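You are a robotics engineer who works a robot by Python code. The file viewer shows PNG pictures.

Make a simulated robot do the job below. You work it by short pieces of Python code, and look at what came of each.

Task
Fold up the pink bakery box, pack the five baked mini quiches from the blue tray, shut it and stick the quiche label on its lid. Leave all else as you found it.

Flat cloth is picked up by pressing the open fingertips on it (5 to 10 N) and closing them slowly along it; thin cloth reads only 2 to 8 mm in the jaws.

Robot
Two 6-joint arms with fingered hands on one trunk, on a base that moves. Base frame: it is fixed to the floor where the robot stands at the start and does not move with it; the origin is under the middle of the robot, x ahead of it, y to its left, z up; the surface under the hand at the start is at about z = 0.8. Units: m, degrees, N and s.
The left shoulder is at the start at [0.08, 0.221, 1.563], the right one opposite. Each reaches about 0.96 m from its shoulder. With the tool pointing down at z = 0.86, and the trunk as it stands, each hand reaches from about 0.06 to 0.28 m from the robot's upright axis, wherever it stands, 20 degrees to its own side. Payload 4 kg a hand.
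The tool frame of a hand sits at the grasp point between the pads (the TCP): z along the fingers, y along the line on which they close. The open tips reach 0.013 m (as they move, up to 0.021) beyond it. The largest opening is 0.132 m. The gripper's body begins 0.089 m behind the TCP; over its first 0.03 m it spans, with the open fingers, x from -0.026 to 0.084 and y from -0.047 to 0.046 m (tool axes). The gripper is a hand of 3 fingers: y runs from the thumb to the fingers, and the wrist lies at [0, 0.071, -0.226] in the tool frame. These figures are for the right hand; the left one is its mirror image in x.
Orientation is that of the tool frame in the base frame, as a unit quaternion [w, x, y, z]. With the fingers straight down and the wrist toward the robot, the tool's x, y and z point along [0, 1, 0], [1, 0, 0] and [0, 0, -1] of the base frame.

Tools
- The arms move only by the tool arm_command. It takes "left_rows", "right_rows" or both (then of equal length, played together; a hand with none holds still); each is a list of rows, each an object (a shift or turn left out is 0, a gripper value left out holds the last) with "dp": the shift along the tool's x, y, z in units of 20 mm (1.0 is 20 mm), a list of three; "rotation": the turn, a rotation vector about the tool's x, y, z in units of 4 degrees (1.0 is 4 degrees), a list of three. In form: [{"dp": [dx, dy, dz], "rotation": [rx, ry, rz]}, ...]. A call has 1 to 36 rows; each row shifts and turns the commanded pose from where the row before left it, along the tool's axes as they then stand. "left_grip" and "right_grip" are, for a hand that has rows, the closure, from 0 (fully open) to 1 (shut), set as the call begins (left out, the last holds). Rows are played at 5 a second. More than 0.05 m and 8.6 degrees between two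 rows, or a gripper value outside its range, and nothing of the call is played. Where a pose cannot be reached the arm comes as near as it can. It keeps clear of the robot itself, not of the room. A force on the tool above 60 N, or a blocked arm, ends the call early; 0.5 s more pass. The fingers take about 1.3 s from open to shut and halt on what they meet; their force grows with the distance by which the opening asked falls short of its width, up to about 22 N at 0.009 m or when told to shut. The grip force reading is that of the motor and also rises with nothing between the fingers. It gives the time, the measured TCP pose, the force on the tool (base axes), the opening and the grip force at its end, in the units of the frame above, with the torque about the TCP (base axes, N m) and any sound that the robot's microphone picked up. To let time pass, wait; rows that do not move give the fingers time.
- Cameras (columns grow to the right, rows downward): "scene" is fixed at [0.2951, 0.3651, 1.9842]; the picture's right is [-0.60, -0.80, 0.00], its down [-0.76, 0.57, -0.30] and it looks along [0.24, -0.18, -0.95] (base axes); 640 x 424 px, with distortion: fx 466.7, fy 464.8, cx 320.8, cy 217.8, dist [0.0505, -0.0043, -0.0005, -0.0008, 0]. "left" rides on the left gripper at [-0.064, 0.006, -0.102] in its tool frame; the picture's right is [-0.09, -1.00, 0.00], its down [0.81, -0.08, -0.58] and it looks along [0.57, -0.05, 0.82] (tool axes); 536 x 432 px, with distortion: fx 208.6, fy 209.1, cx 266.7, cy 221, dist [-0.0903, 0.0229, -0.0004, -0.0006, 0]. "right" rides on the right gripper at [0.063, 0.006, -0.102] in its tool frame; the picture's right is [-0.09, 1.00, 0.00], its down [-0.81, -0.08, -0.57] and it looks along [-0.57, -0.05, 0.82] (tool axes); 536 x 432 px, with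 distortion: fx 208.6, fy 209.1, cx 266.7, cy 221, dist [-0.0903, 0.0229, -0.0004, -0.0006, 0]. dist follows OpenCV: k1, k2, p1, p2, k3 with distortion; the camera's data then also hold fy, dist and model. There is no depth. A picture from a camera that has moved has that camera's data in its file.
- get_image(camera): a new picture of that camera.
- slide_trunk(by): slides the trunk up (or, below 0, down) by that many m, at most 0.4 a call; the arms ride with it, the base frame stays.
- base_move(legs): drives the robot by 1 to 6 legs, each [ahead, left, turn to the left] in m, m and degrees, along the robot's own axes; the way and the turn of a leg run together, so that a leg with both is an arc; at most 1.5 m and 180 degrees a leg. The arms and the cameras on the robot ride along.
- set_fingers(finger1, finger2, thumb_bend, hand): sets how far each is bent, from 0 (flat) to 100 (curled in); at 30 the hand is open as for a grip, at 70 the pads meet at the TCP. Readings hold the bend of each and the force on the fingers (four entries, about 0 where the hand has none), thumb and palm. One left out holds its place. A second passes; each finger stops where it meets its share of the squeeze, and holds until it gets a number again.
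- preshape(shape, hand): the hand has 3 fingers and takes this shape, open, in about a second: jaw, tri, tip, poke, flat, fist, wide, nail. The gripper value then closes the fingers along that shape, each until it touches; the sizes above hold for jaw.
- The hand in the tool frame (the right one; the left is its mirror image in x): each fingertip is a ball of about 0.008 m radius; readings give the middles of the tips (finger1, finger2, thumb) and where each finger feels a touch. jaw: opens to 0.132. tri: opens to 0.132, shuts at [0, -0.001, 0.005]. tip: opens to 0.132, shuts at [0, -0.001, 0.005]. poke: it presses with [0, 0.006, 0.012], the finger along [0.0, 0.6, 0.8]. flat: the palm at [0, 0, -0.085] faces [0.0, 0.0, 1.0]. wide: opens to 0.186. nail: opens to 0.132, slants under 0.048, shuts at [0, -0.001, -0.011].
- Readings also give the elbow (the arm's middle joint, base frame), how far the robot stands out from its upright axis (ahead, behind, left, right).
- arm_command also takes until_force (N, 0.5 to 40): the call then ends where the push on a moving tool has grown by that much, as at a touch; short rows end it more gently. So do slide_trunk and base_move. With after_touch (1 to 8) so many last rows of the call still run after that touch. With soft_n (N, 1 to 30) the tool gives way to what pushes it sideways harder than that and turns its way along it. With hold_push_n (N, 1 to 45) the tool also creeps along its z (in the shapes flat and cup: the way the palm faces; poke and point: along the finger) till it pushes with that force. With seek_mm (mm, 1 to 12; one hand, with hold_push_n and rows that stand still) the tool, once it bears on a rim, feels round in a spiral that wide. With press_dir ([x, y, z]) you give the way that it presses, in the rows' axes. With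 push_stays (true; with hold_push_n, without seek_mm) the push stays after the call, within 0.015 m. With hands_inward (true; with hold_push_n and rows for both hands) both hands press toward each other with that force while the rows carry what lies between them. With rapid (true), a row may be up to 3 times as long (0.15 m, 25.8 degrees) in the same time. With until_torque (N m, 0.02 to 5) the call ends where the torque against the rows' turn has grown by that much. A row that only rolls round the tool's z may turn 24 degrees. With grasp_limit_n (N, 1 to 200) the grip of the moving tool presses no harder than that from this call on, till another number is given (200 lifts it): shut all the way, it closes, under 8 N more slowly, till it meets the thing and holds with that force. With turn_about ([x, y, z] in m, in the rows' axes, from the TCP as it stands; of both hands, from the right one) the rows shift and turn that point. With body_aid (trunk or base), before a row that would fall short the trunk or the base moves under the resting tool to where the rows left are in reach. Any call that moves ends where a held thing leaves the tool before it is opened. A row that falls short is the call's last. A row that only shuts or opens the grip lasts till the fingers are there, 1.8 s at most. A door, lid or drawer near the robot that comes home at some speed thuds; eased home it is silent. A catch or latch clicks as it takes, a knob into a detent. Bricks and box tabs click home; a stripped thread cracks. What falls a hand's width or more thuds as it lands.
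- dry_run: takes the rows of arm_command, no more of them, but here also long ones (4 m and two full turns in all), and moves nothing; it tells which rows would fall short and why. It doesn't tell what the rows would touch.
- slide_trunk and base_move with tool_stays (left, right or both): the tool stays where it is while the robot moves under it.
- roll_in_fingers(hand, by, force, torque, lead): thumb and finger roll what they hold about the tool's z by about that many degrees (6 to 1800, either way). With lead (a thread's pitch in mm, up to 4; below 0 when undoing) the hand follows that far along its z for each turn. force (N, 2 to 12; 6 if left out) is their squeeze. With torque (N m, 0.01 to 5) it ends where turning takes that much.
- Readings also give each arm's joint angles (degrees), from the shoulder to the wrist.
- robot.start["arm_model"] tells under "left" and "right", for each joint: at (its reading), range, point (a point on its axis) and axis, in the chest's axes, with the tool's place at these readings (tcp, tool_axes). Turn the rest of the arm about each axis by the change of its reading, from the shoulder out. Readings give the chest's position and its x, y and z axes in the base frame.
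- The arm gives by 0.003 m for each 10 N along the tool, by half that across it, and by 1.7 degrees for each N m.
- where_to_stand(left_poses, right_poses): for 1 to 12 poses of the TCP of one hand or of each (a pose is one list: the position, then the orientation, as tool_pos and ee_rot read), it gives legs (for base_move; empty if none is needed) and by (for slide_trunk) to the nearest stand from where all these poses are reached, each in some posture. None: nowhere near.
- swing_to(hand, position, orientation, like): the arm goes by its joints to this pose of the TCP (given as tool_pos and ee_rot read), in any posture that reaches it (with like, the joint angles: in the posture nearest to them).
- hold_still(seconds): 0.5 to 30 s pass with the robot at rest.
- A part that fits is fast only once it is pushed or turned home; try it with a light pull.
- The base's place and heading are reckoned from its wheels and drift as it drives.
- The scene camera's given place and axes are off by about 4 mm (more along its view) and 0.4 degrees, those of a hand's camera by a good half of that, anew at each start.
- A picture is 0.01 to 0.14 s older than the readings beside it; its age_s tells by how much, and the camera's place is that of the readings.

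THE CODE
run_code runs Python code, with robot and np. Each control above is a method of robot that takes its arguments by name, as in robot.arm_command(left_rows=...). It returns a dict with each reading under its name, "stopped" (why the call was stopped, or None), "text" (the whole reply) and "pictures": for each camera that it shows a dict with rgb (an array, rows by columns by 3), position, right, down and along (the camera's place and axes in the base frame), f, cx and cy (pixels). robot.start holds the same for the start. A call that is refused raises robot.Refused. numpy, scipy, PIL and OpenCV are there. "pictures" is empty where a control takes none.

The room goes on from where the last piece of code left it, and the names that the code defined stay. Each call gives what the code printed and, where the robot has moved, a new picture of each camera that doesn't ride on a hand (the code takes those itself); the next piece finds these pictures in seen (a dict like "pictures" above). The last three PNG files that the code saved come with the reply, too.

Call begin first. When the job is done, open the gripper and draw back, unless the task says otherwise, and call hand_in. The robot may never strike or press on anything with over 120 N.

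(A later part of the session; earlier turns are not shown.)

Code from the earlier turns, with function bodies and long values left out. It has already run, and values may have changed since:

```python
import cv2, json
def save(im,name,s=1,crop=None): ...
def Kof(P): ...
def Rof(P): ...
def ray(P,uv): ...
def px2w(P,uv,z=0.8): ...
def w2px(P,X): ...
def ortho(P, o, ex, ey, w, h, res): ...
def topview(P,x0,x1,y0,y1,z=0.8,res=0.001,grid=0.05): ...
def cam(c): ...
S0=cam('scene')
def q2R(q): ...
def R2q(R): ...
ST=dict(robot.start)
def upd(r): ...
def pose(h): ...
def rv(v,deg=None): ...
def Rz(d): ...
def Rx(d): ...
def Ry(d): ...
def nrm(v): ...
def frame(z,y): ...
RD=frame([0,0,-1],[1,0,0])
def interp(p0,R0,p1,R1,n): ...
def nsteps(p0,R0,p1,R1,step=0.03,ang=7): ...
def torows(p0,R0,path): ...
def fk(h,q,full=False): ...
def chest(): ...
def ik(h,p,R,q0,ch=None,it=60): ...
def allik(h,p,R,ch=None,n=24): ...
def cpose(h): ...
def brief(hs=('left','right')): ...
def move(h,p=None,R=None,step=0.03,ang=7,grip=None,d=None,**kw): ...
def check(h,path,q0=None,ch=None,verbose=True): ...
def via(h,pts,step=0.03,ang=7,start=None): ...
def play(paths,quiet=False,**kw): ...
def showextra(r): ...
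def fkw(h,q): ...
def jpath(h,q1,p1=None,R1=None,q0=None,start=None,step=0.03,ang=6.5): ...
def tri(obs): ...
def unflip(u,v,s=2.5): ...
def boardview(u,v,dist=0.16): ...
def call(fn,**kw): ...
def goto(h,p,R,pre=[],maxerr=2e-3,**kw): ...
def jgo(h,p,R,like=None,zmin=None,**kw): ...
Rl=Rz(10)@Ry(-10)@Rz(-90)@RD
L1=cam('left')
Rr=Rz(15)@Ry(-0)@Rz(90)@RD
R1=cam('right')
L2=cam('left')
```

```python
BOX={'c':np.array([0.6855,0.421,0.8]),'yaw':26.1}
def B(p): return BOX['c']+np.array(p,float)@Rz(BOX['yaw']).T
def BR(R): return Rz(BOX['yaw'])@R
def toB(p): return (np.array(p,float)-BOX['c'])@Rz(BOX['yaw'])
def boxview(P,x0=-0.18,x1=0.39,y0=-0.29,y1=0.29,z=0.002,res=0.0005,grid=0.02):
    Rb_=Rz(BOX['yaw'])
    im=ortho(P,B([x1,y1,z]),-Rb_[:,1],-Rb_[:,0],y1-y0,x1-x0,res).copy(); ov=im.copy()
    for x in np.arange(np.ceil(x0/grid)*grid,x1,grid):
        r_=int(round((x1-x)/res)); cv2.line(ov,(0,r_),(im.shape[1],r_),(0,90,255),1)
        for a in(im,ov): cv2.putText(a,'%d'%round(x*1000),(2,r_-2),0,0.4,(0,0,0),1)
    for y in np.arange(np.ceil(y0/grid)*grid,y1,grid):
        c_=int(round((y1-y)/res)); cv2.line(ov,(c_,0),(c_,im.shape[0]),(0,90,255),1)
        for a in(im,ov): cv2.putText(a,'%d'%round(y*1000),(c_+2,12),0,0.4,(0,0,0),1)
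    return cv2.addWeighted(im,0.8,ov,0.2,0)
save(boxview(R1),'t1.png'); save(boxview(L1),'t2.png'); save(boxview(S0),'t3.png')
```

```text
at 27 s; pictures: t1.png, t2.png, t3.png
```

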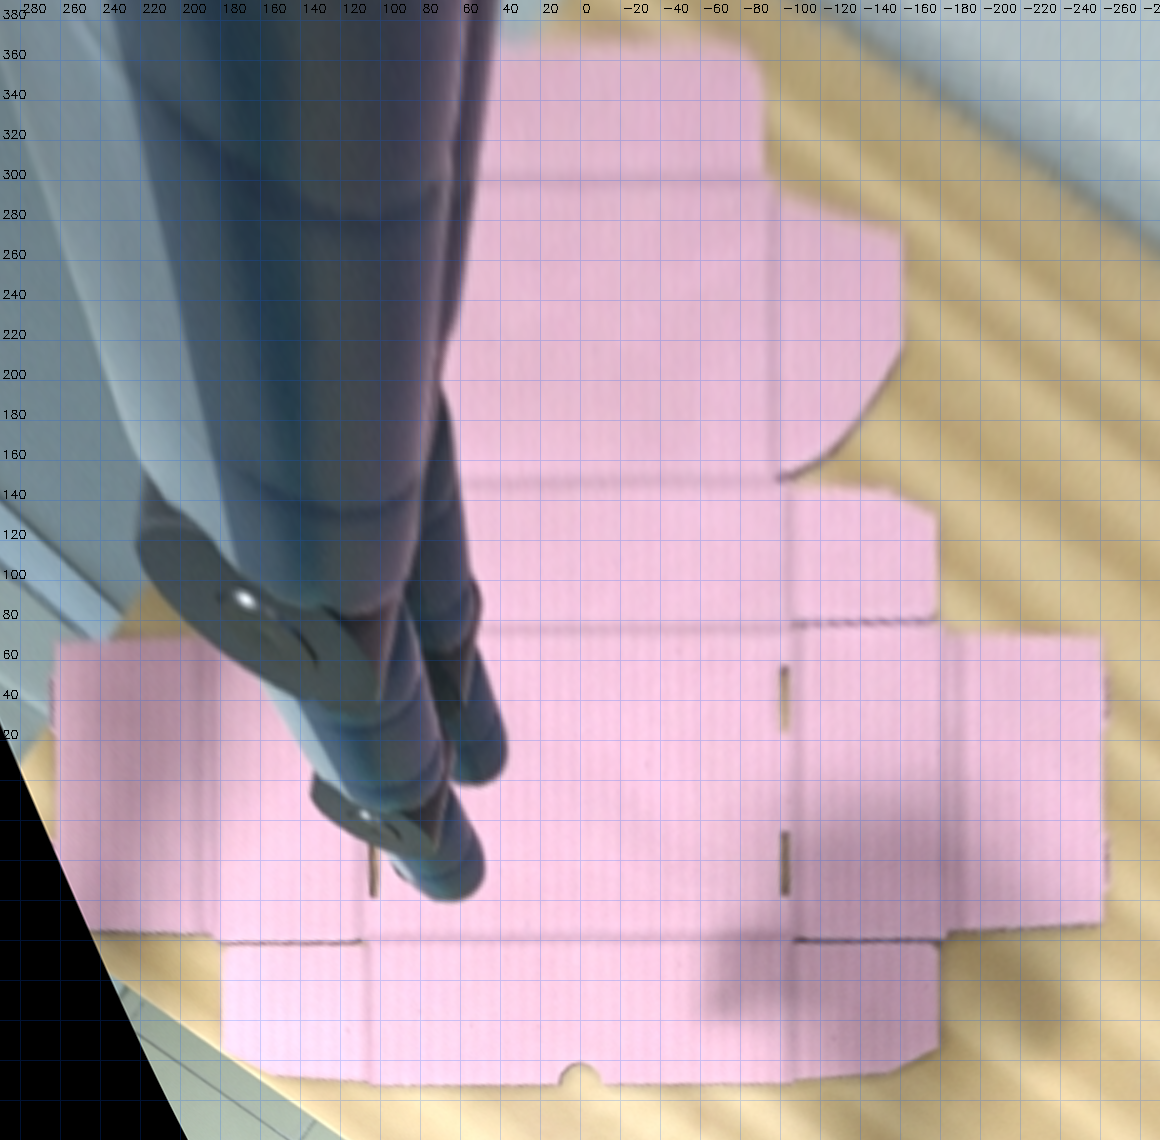

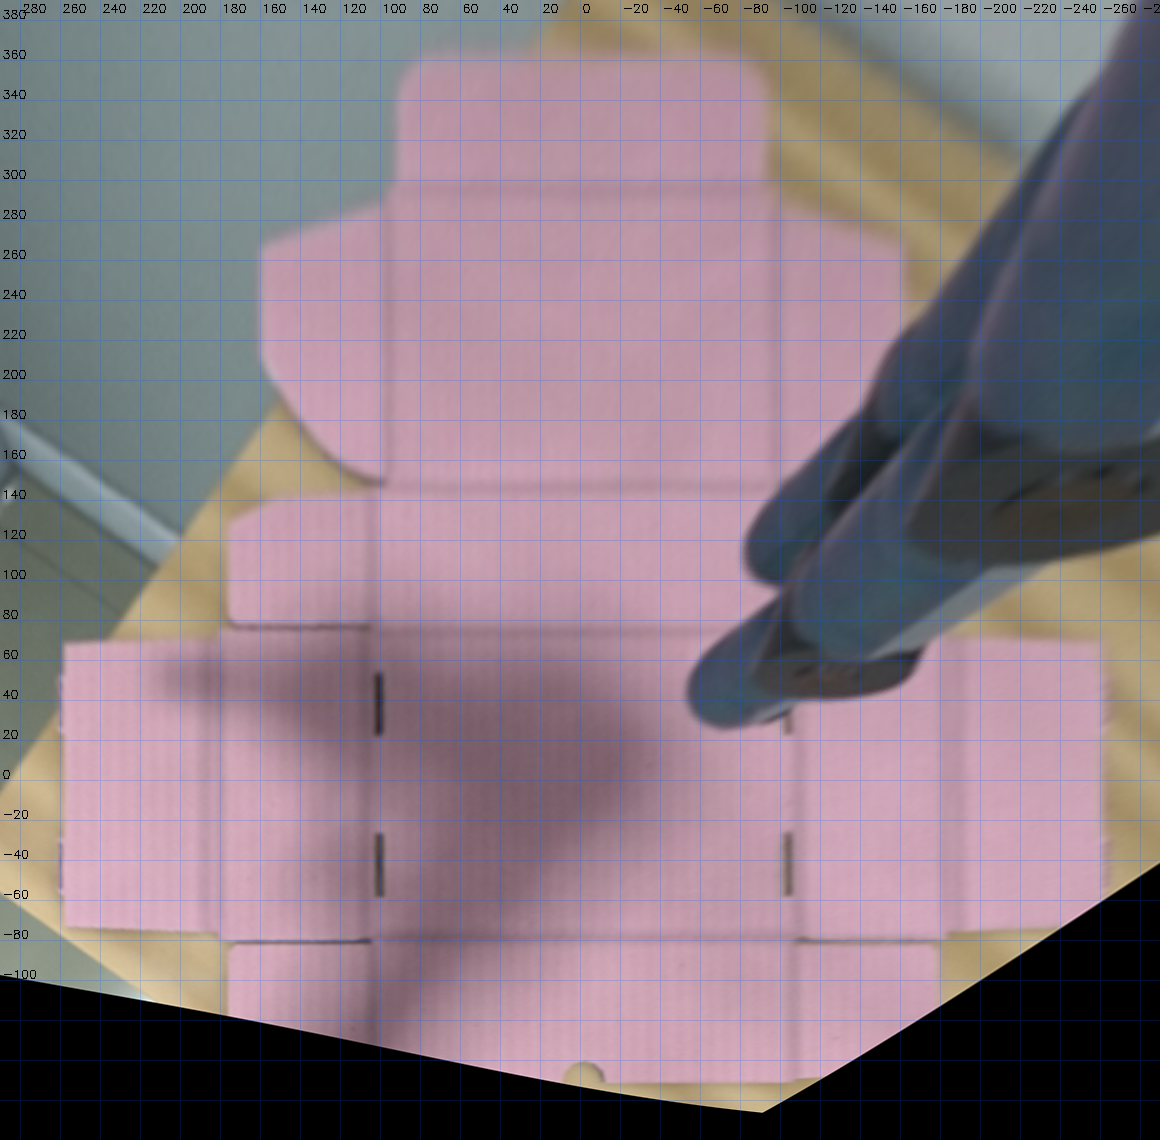

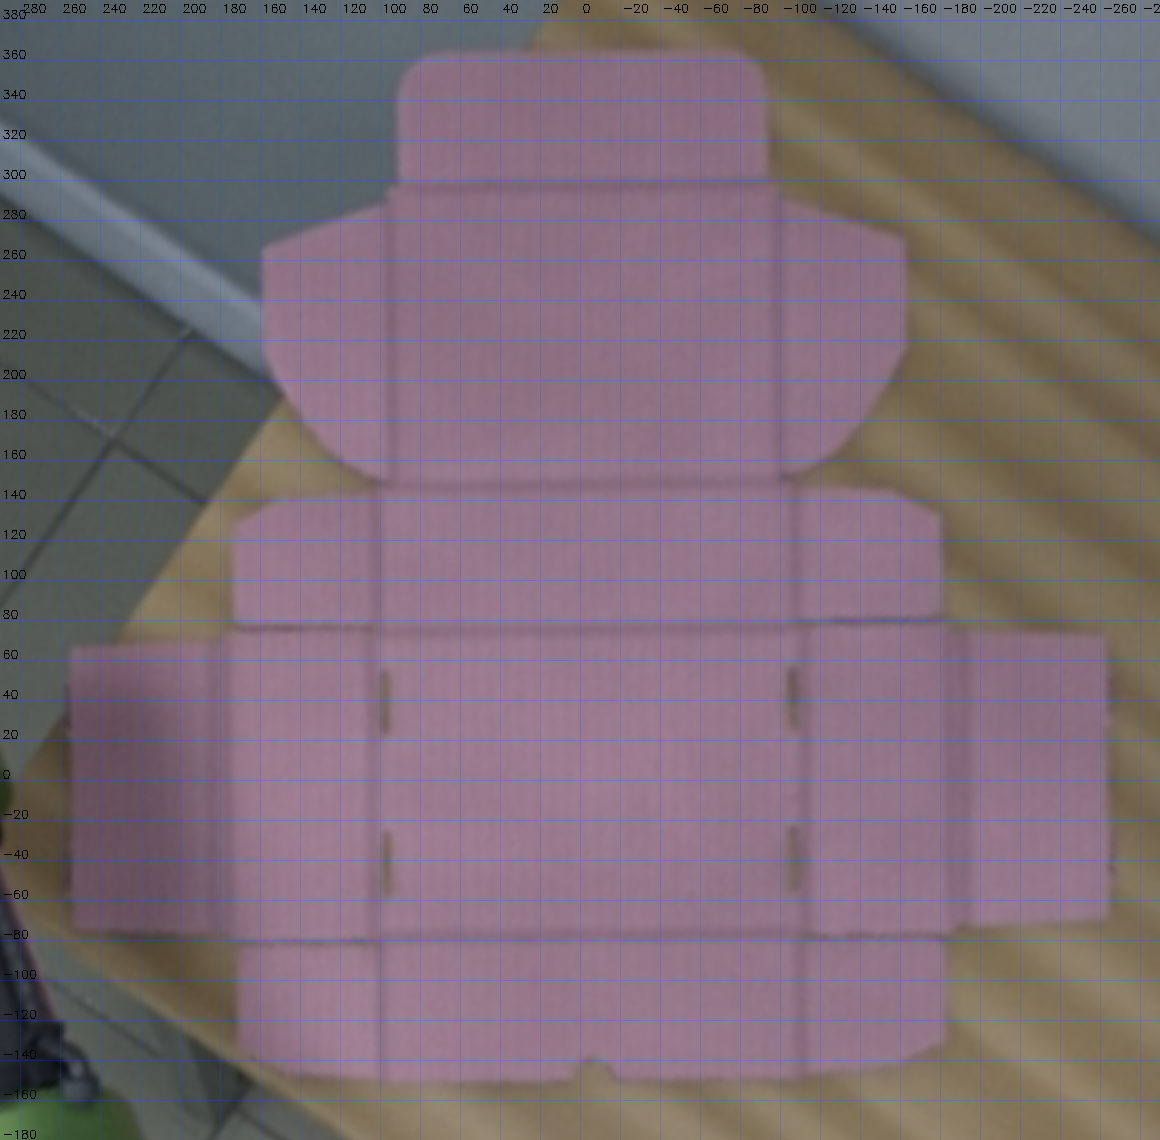

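```python
ims=[]
for sh in ['poke','flat','fist','nail','wide','jaw']:
    r=upd(robot.preshape(shape=sh,hand='left')); print(sh,r['left_bend'],r['left_fingertips'],r['left_width'],r['left_tool_pos'])
    ims.append(cam('left')['rgb'][::-1,::-1])
save(np.vstack([np.hstack(ims[:3]),np.hstack(ims[3:])]),'a.png')
ims=[]
for b in [0,15,45,60,70]:
    r=upd(robot.set_fingers(finger1=b,finger2=b,thumb_bend=b,hand='left')); print(b,r['left_bend'],r['left_fingertips'],r['left_width'])
    ims.append(cam('left')['rgb'][::-1,::-1])
r=upd(robot.set_fingers(finger1=50,finger2=100,thumb_bend=10,hand='left')); print(r['left_bend'],r['left_fingertips'],r['left_width'])
ims.append(cam('left')['rgb'][::-1,::-1])
save(np.vstack([np.hstack(ims[:3]),np.hstack(ims[3:])]),'b.png')
r=upd(robot.preshape(shape='jaw',hand='left'))
```

```text
poke [75.0, 75.0, 74.0] [[-0.0121, 0.0127, -0.0199], [0.0118, 0.0133, -0.0201], [0.0007, 0.0247, -0.0116]] 0.0 [0.5835, 0.7226, 1.0519]
flat [62.0, 62.0, 0.0] [[-0.012, 0.0131, 0.0152], [0.0124, 0.0126, 0.0149], [0.0006, 0.0194, 0.003]] 0.0 [0.5835, 0.7226, 1.0519]
fist [100.0, 100.0, 70.0] [[-0.0122, -0.0337, -0.0763], [0.0124, -0.0357, -0.0756], [0.0002, 0.0027, 0.0054]] 0.0 [0.5835, 0.7226, 1.052]
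nail [98.0, 98.0, 70.0] [[-0.0117, -0.046, -0.0305], [0.012, -0.0452, -0.0326], [0.0002, -0.0305, 0.0133]] 0.058 [0.5835, 0.7227, 1.0519]
wide [96.0, 96.0, 31.0] [[-0.0117, -0.0435, -0.0262], [0.0126, -0.0436, -0.0264], [0.0001, -0.029, 0.0143]] 0.0 [0.5835, 0.7226, 1.0519]
jaw [95.0, 95.0, 70.0] [[-0.0126, -0.0418, -0.025], [0.0123, -0.0418, -0.0246], [0.0006, -0.0247, 0.012]] 0.0 [0.5836, 0.7226, 1.0519]
0 [92.0, 93.0, 31.0] [[-0.0116, -0.0367, -0.0205], [0.0113, -0.0365, -0.0225], [0.0, -0.0222, 0.0135]] 0.0246
15 [92.0, 93.0, 17.0] [[-0.0123, -0.0359, -0.0199], [0.0127, -0.036, -0.022], [0.0005, -0.0222, 0.015]] 0.0249
45 [94.0, 94.0, 68.0] [[-0.0126, -0.0381, -0.024], [0.0122, -0.0382, -0.0245], [-0.0006, -0.014, 0.0051]] 0.0238
60 [95.0, 95.0, 65.0] [[-0.012, -0.0371, -0.0261], [0.0115, -0.0392, -0.0274], [-0.0002, -0.0134, 0.0022]] 0.0247
70 [93.0, 93.0, 70.0] [[-0.0114, -0.0351, -0.0231], [0.0117, -0.0347, -0.0235], [-0.0002, -0.0106, 0.0046]] 0.0242
[93.0, 94.0, 70.0] [[-0.0118, -0.0344, -0.0246], [0.0123, -0.0353, -0.0265], [0.0002, -0.0113, 0.0056]] 0.0248
at 45 s; pictures: scene, a.png, b.png
```

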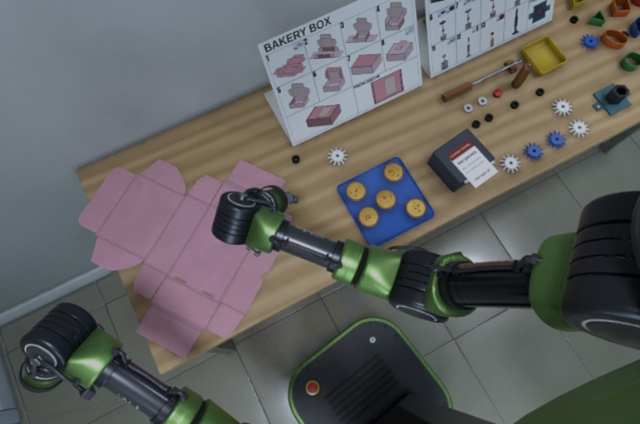

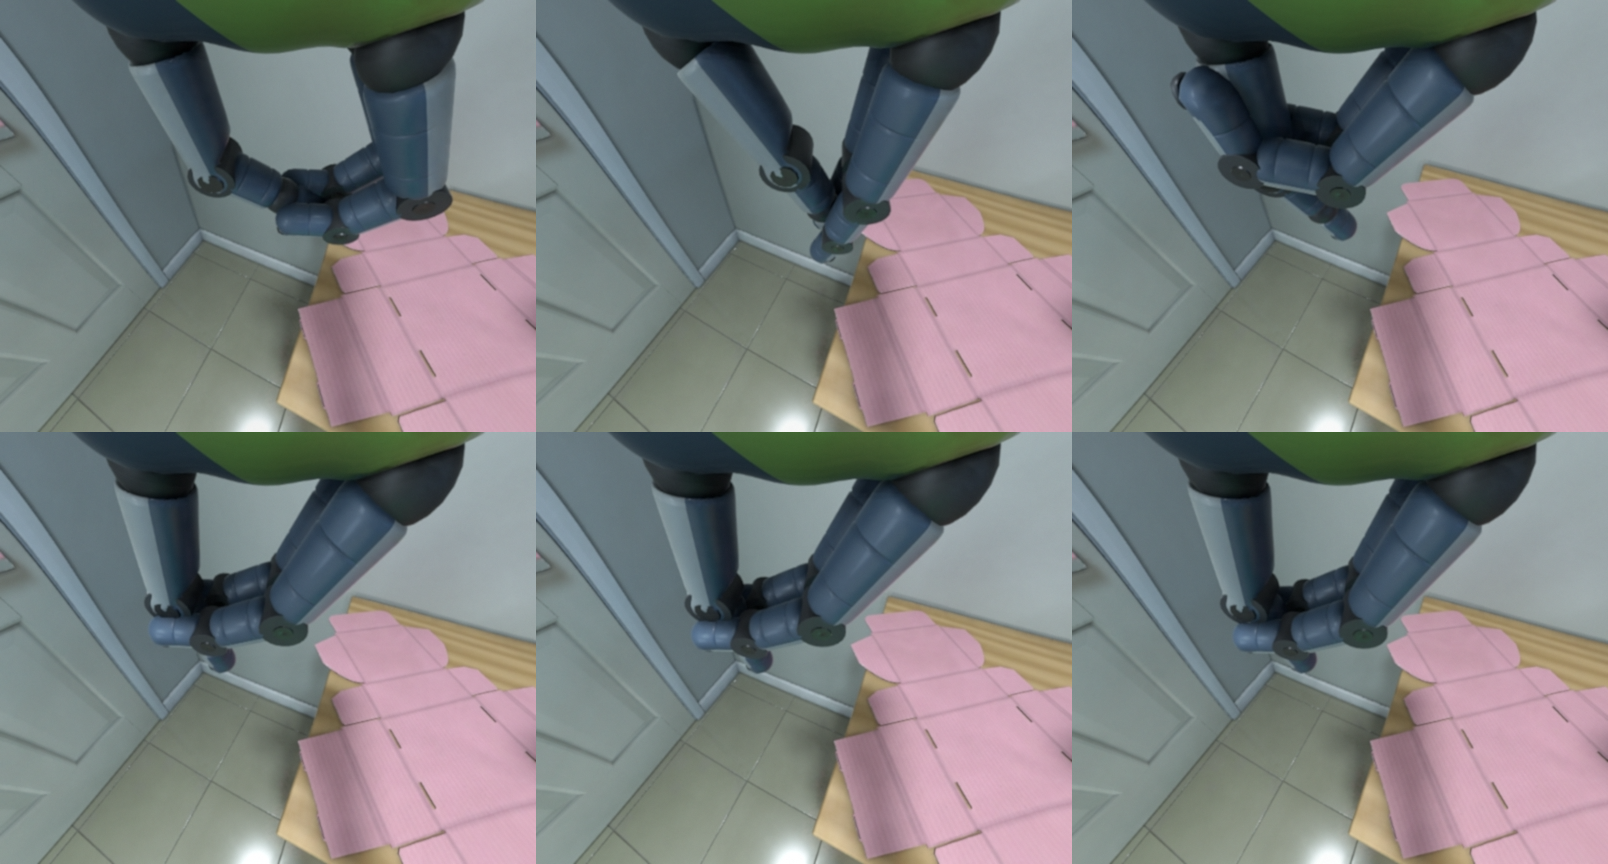

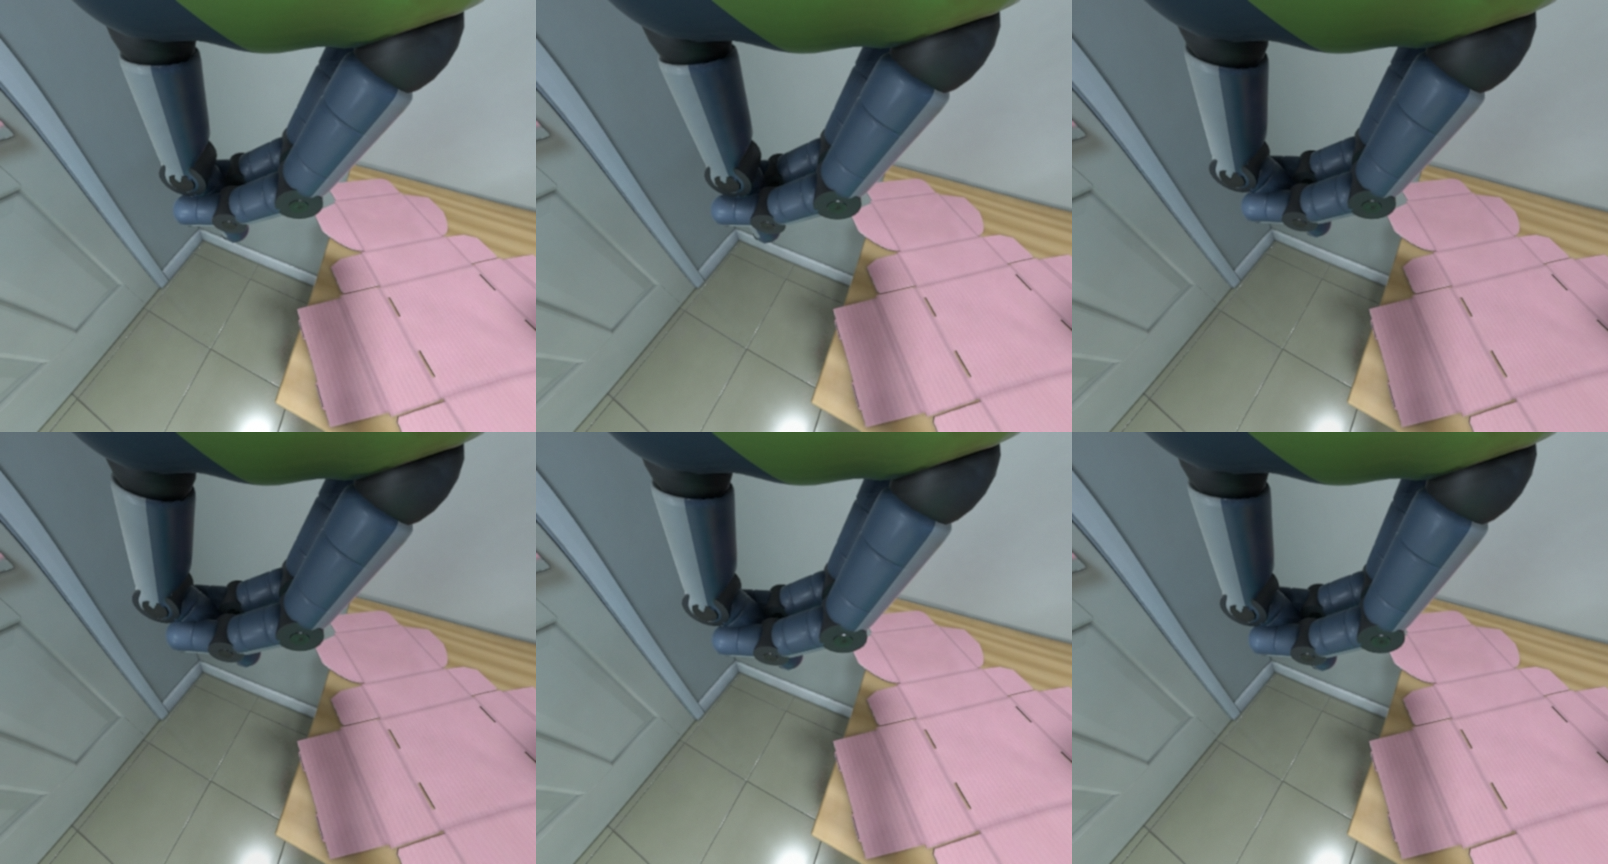

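```python
def fing(h):
    print(h,ST[h+'_shape'],ST[h+'_bend'],ST[h+'_fingertips'],'forces',ST[h+'_finger forces'],'w',ST[h+'_width'])
fing('left'); print(r['text'])
ims=[]
r=upd(robot.set_fingers(finger1=100,finger2=100,hand='left')); fing('left'); ims.append(cam('left')['rgb'][::-1,::-1])
r=upd(robot.set_fingers(thumb_bend=0,hand='left')); fing('left'); ims.append(cam('left')['rgb'][::-1,::-1])
r=upd(robot.hold_still(seconds=1.5)); fing('left'); ims.append(cam('left')['rgb'][::-1,::-1])
save(np.hstack(ims),'a.png')
```

```text
left jaw [78.0, 51.0, 87.0] [[-0.0112, -0.0037, -0.0058], [0.0122, 0.039, 0.0065], [0.0002, -0.0042, -0.0025]] forces [0.0, 0.1, 0.1, 0.0, 0.1, 0.0] w 0.0256
clock: 45.3
left_tool_pos: [0.584, 0.7219, 1.0507]
left_ee_rot: [-0.006, 0.993, 0.088, 0.085]
left_wrist_force: [0.4, -1.6, 1.6]
left_torque: [0.02, -0.04, -0.03]
left_width: 0.0256
left_grip_force: 0.0
left_shape: jaw
left_bend: [78.0, 51.0, 87.0]
left_finger forces: [0.0, 0.1, 0.1, 0.0, 0.1, 0.0]
left_fingertips: [[-0.0112, -0.0037, -0.0058], [0.0122, 0.039, 0.0065], [0.0002, -0.0042, -0.0025]]
left_joint angles: [17.7, 3.5, 0.0, 107.1, -38.3, -93.7, -102.3]
left_elbow: [0.2379, 0.5445, 1.1911]
right_tool_pos: [0.5986, 0.2679, 0.9808]
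right_ee_rot: [0.001, -0.131, 0.991, -0.001]
right_wrist_force: [0.1, -0.5, -0.4]
right_torque: [-0.02, -0.01, -0.01]
right_width: 0.132
right_grip_force: 0.2
right_shape: jaw
right_bend: [30.0, 30.0, 30.0]
right_finger forces: [0.0, 0.0, 0.0, 0.0, 0.0, 0.0]
right_fingertips: [[0.0115, 0.0735, 0.0046], [-0.0115, 0.0738, 0.005], [0.0003, -0.0747, 0.0045]]
right_joint angles: [-32.5, 14.1, 0.0, 81.8, -39.7, -105.6, -80.3]
right_elbow: [0.2897, 0.1508, 1.2068]
trunk travel left (down, up): [-0.815, 0.025]
robot x, y, heading: [0.1036, 0.3067, 0.1]
stands out: [0.545, 0.29, 0.476, 0.318]
chest position: [0.1024, 0.3064, 1.5626]
chest axes: [[1.0, -0.0021, -0.0021], [0.0021, 1.0, -0.0008], [0.0021, 0.0008, 1.0]]
left fingers [69.0, 70.0, 30.0] [[-0.0119, 0.0101, 0.0056], [0.0116, 0.0079, 0.0038], [-0.0003, -0.0755, 0.0042]] forces [0.1, 0.0, 0.0, 0.0, 0.0, 0.0] w 0.0701
left fingers [90.0, 90.0, 2.0] [[-0.0119, -0.0223, -0.0232], [0.012, -0.0217, -0.0238], [-0.0005, -0.1038, -0.0147]] forces [0.0, 0.1, 0.1, 0.0, 0.0, 0.1] w 0.0683
left fingers [100.0, 100.0, 3.0] [[-0.0119, -0.0224, -0.0442], [0.0126, -0.0222, -0.0441], [-0.0005, -0.1038, -0.0147]] forces [0.0, 0.0, 0.1, 0.0, 0.0, 0.0] w 0.0733
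at 50 s; pictures: scene, a.png
```

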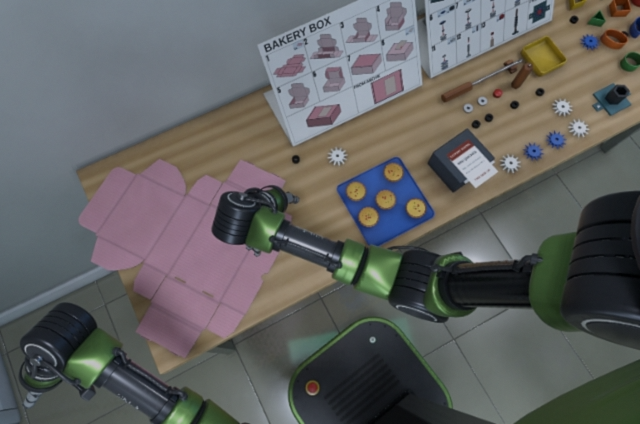

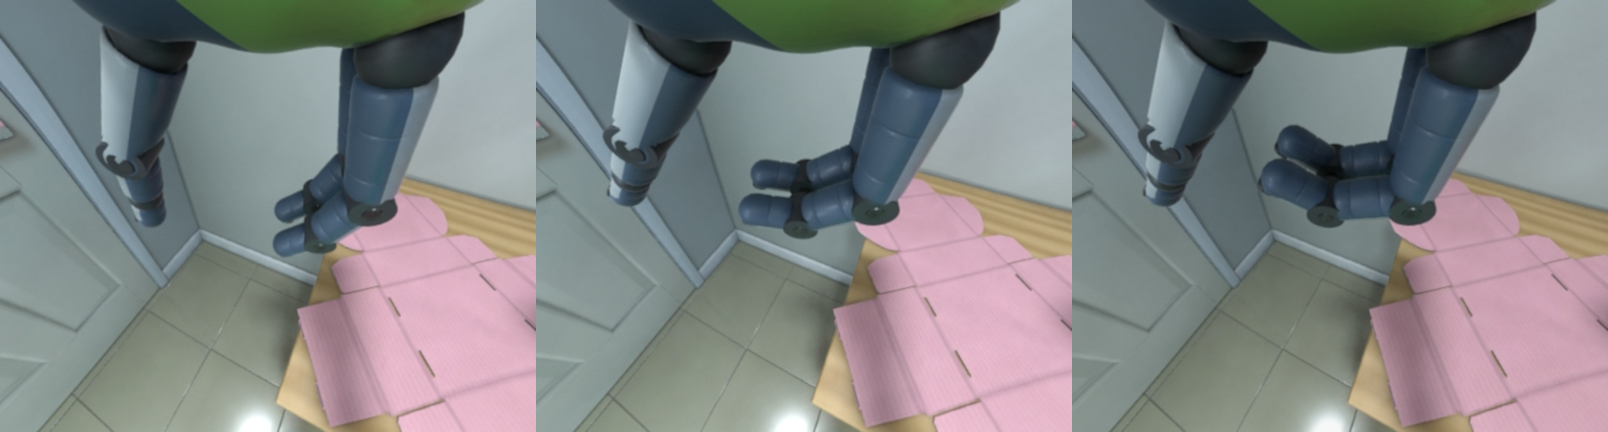

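```python
def setf(h,f1=None,f2=None,t=None,wait=1.0):
    kw={k:v for k,v in (('finger1',f1),('finger2',f2),('thumb_bend',t)) if v is not None}
    r=upd(robot.set_fingers(hand=h,**kw))
    if wait: r=upd(robot.hold_still(seconds=wait))
    fing(h)
ims=[]
for b in [85,70,55,40,15,0]:
    setf('left',b,b); ims.append(cam('left')['rgb'][::-1,::-1])
save(np.vstack([np.hstack(ims[:3]),np.hstack(ims[3:])]),'a.png')
for b in [15,45,60,70,85,100,30]:
    setf('left',t=b)
r=upd(robot.preshape(shape='jaw',hand='left')); fing('left')
r=upd(robot.preshape(shape='nail',hand='left')); fing('left')
ims=[]
for g in [0.5,0.7,0.85,1.0]:
    r=upd(robot.arm_command(left_rows=[{'dp':[0,0,0]}]*3,left_grip=g)); fing('left'); ims.append(cam('left')['rgb'][::-1,::-1])
r=upd(robot.arm_command(left_rows=[{'dp':[0,0,0]}]*3,left_grip=0)); 
r=upd(robot.preshape(shape='jaw',hand='left')); fing('left')
for g in [0.7,1.0]:
    r=upd(robot.arm_command(left_rows=[{'dp':[0,0,0]}]*3,left_grip=g)); fing('left'); ims.append(cam('left')['rgb'][::-1,::-1])
save(np.vstack([np.hstack(ims[:3]),np.hstack(ims[3:])]),'b.png')
```

```text
left fingers [85.0, 85.0, 4.0] [[-0.0113, -0.014, -0.0168], [0.0123, -0.0144, -0.0171], [-0.0005, -0.1038, -0.0147]] forces [0.0, 0.0, 0.1, 0.0, 0.0, 0.0] w 0.0751
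left fingers [70.0, 70.0, 5.0] [[-0.0122, 0.0082, 0.0051], [0.0112, 0.0087, 0.0049], [-0.0005, -0.1038, -0.0147]] forces [0.0, 0.1, 0.0, 0.0, 0.0, 0.1] w 0.0997
left fingers [55.0, 55.0, 5.0] [[-0.0127, 0.0341, 0.0046], [0.0114, 0.0332, 0.0053], [-0.0005, -0.1038, -0.0147]] forces [0.1, 0.0, 0.0, 0.0, 0.0, 0.0] w 0.1236
left fingers [40.0, 40.0, 5.0] [[-0.0124, 0.0566, 0.0055], [0.0115, 0.0576, 0.0044], [-0.0005, -0.1038, -0.0147]] forces [0.1, 0.0, 0.0, 0.0, 0.0, 0.1] w 0.1474
left fingers [15.0, 15.0, 5.0] [[-0.0129, 0.0891, -0.002], [0.0125, 0.0894, -0.0026], [-0.0005, -0.1038, -0.0147]] forces [0.0, 0.0, 0.0, 0.0, 0.0, 0.0] w 0.1791
left fingers [0.0, 0.0, 5.0] [[-0.012, 0.1027, -0.0131], [0.012, 0.1043, -0.0136], [-0.0005, -0.1038, -0.0147]] forces [0.0, 0.1, 0.0, 0.0, 0.0, 0.0] w 0.1925
left fingers [0.0, 0.0, 5.0] [[-0.012, 0.1027, -0.0131], [0.012, 0.1043, -0.0136], [-0.0003, -0.0909, -0.0042]] forces [0.1, 0.0, 0.0, 0.1, 0.0, 0.1] w 0.1796
left fingers [0.0, 0.0, 45.0] [[-0.012, 0.1027, -0.0131], [0.012, 0.1043, -0.0136], [0.0004, -0.0503, 0.0036]] forces [0.2, 0.0, 0.0, 0.0, 0.0, 0.0] w 0.1403
left fingers [0.0, 0.0, 60.0] [[-0.012, 0.1027, -0.0131], [0.012, 0.1043, -0.0136], [0.0, -0.0259, 0.0049]] forces [0.0, 0.1, 0.1, 0.0, 0.1, 0.0] w 0.1158
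left fingers [0.0, 0.0, 70.0] [[-0.012, 0.1027, -0.0131], [0.012, 0.1043, -0.0136], [-0.0007, -0.01, 0.0035]] forces [0.0, 0.0, 0.0, 0.0, 0.0, 0.0] w 0.0999
left fingers [0.0, 0.0, 85.0] [[-0.012, 0.1027, -0.0131], [0.012, 0.1043, -0.0136], [-0.0002, 0.0104, -0.008]] forces [0.0, 0.1, 0.0, 0.0, 0.0, 0.0] w 0.0783
left fingers [0.0, 0.0, 100.0] [[-0.012, 0.1027, -0.0131], [0.012, 0.1043, -0.0136], [0.0001, 0.0261, -0.0264]] forces [0.1, 0.1, 0.1, 0.0, 0.0, 0.1] w 0.0631
left fingers [0.0, 0.0, 26.0] [[-0.012, 0.1027, -0.0131], [0.012, 0.1043, -0.0136], [0.0001, -0.0761, 0.0042]] forces [0.0, 0.0, 0.1, 0.0, 0.0, 0.0] w 0.165
left jaw [30.0, 29.0, 26.0] [[-0.0117, 0.0742, 0.0051], [0.0117, 0.0745, 0.0054], [0.0001, -0.0761, 0.0042]] forces [0.1, 0.0, 0.0, 0.0, 0.0, 0.1] w 0.1317
left nail [30.0, 30.0, 26.0] [[-0.0117, 0.0742, 0.0051], [0.0119, 0.0737, 0.0056], [0.0001, -0.0761, 0.0042]] forces [0.1, 0.0, 0.1, 0.1, 0.0, 0.0] w 0.1317
left nail [53.0, 53.0, 48.0] [[-0.0116, 0.037, 0.0017], [0.0116, 0.0376, 0.0018], [-0.0006, -0.0378, 0.0011]] forces [0.1, 0.0, 0.0, 0.0, 0.0, 0.0] w 0.0668
left nail [62.0, 62.0, 48.0] [[-0.0125, 0.0279, -0.0099], [0.0125, 0.0282, -0.0097], [-0.0005, -0.0287, -0.0118]] forces [0.0, 0.0, 0.0, 0.1, 0.0, 0.0] w 0.0391
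left nail [70.0, 70.0, 49.0] [[-0.0114, 0.019, -0.0114], [0.0116, 0.0179, -0.0106], [0.0001, -0.0171, -0.0121]] forces [0.0, 0.0, 0.0, 0.1, 0.0, 0.0] w 0.0192
left nail [77.0, 77.0, 63.0] [[-0.012, 0.003, -0.0121], [0.0123, 0.0027, -0.0126], [-0.0006, -0.0023, -0.014]] forces [0.0, 0.0, 0.1, 0.0, 0.0, 0.0] w 0.0
left jaw [30.0, 30.0, 30.0] [[-0.0119, 0.0725, 0.005], [0.0121, 0.0744, 0.0045], [0.0004, -0.0749, 0.004]] forces [0.1, 0.0, 0.0, 0.0, 0.1, 0.1] w 0.1312
left jaw [58.0, 58.0, 58.0] [[-0.012, 0.0269, 0.0055], [0.0127, 0.028, 0.0051], [0.0001, -0.0284, 0.0043]] forces [0.1, 0.1, 0.0, 0.0, 0.1, 0.0] w 0.0393
left jaw [73.0, 73.0, 73.0] [[-0.0121, 0.0009, 0.0041], [0.0132, 0.002, 0.0034], [-0.0006, -0.0021, 0.0009]] forces [0.1, 0.0, 0.1, 0.1, 0.0, 0.0] w 0.0001
at 94 s; pictures: scene, a.png, b.png
```

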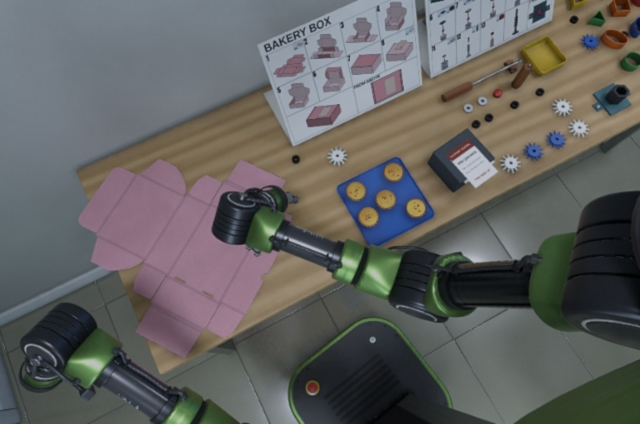

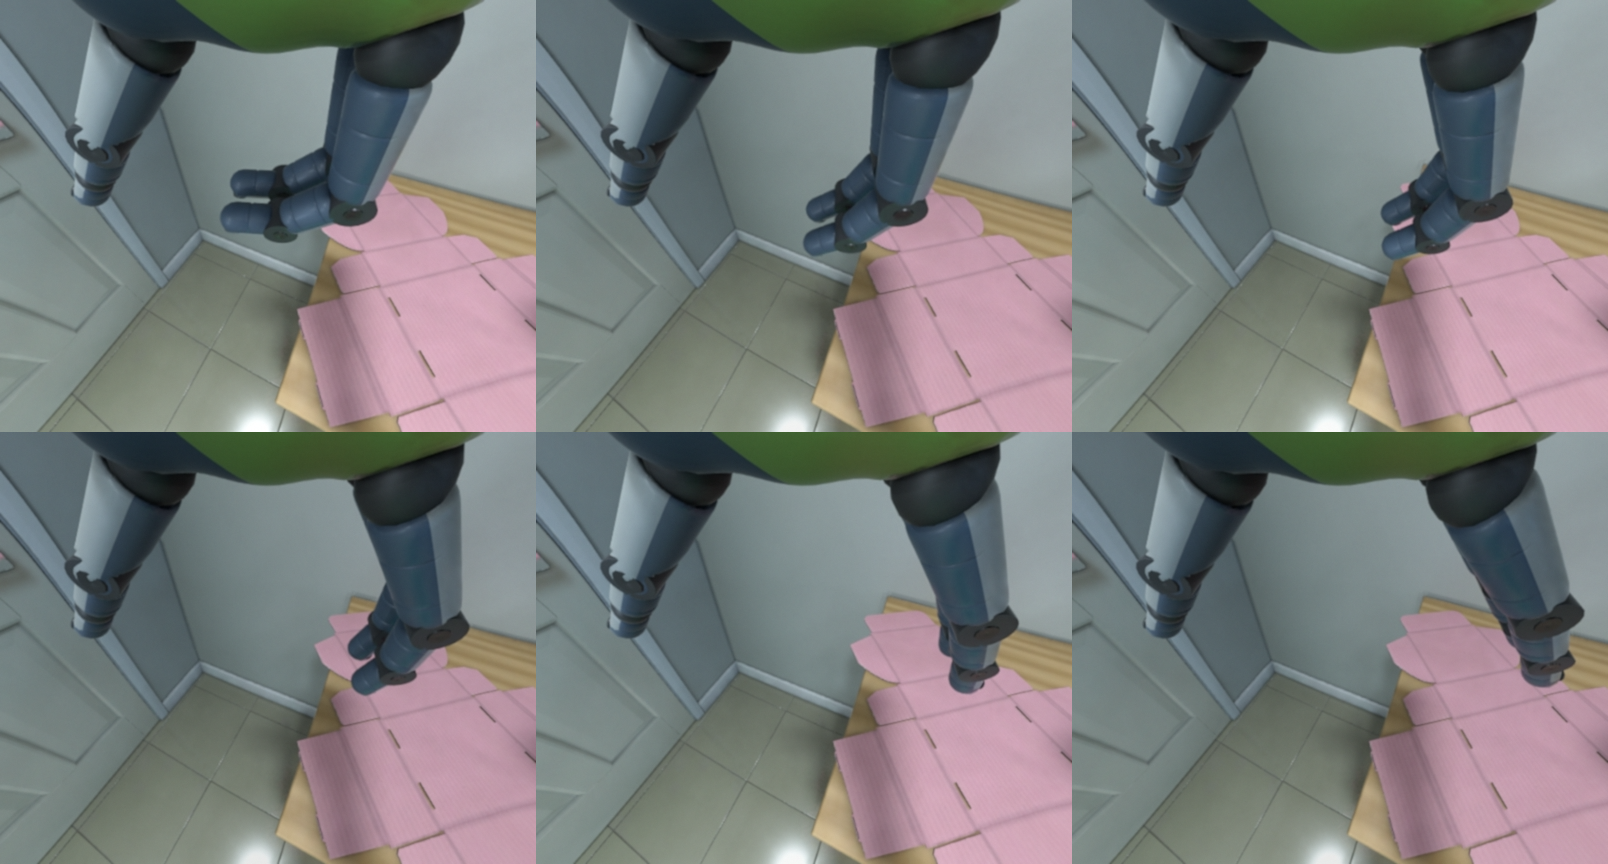

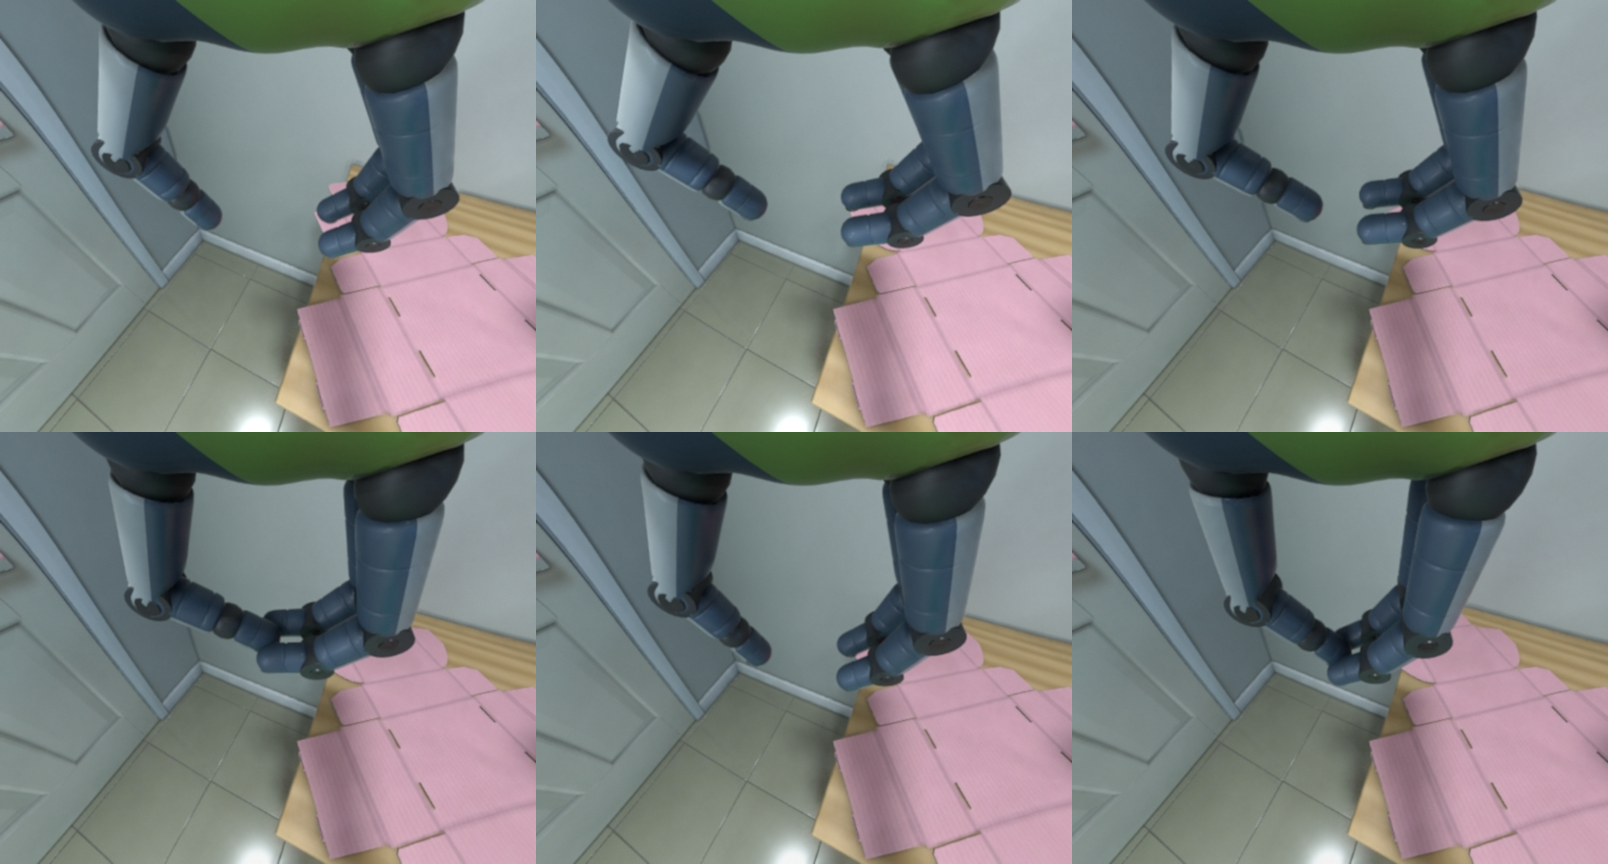

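```python
print('room corner/floor line',px2w(L1,[unflip(440,588),unflip(340,692),unflip(560,628),unflip(70,965)],0.0))
print('table',px2w(L1,[unflip(337,913),unflip(748,362),unflip(560,1078)],0.8))
# finger joints in tool frame (left hand closed jaw), from last picture
Pt={'position':np.array([-0.064,0.006,-0.102]),'right':nrm([-0.09,-1,0]),'down':nrm([0.81,-0.08,-0.58]),'along':nrm([0.57,-0.05,0.82]),'f':208.6,'fy':209.1,'cx':266.7,'cy':221,'dist':np.array([-0.0903,0.0229,-0.0004,-0.0006,0])}
def onx(uv,x):
    d=ray(Pt,uv)[0]; o=Pt['position']; return o+d*(x-o[0])/d[0]
def uf(u,v,ox,oy): return (535-(u-ox),431-(v-oy))
print('closed finger',[onx(uf(u,v,1072,432),x) for u,v,x in[(1468,478,-0.014),(1428,645,-0.022),(1375,677,-0.021),(1343,670,-0.012)]])
print('closed thumb',[onx(uf(u,v,1072,432),x) for u,v,x in[(1210,465,-0.002),(1245,612,-0.01),(1305,635,-0.009),(1338,652,0)]])
print('open finger',[onx(unflip(u,v),x) for u,v,x in[(1030,130,-0.014),(1085,515,-0.022),(1035,615,-0.021),(985,630,-0.012)]])
print('open thumb',[onx(unflip(u,v),x) for u,v,x in[(375,90,-0.002),(305,412,-0.01),(365,512,-0.009),(378,535,0)]])
save(L2['rgb'][::-1,::-1],'l.png',2)
```

```text
room corner/floor line [[1.1863 1.3294 0.    ]
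 [0.8522 1.3864 0.    ]
 [1.1621 0.97   0.    ]
 [0.3141 1.4845 0.    ]]
table [[0.5132 0.6853 0.8   ]
 [1.0935 0.5879 0.8   ]
 [0.4923 0.5638 0.8   ]]
closed finger [array([-0.014 ,  0.0265, -0.0895]), array([-0.022 ,  0.0325, -0.0437]), array([-0.021 ,  0.0184, -0.0141]), array([-0.012 ,  0.003 , -0.0011])]
closed thumb [array([-0.002 , -0.0336, -0.0879]), array([-0.01  , -0.038 , -0.0407]), array([-0.009 , -0.015 , -0.0264]), array([ 0.    , -0.0009,  0.0003])]
open finger [array([-0.014 ,  0.03  , -0.0888]), array([-0.022 ,  0.0554, -0.0508]), array([-0.021 ,  0.0663, -0.0211]), array([-0.012 ,  0.0724,  0.0045])]
open thumb [array([-0.002 , -0.0306, -0.0873]), array([-0.01  , -0.0569, -0.0481]), array([-0.009 , -0.0611, -0.0198]), array([ 0.    , -0.0735,  0.0036])]
at 94 s; pictures: l.png
```

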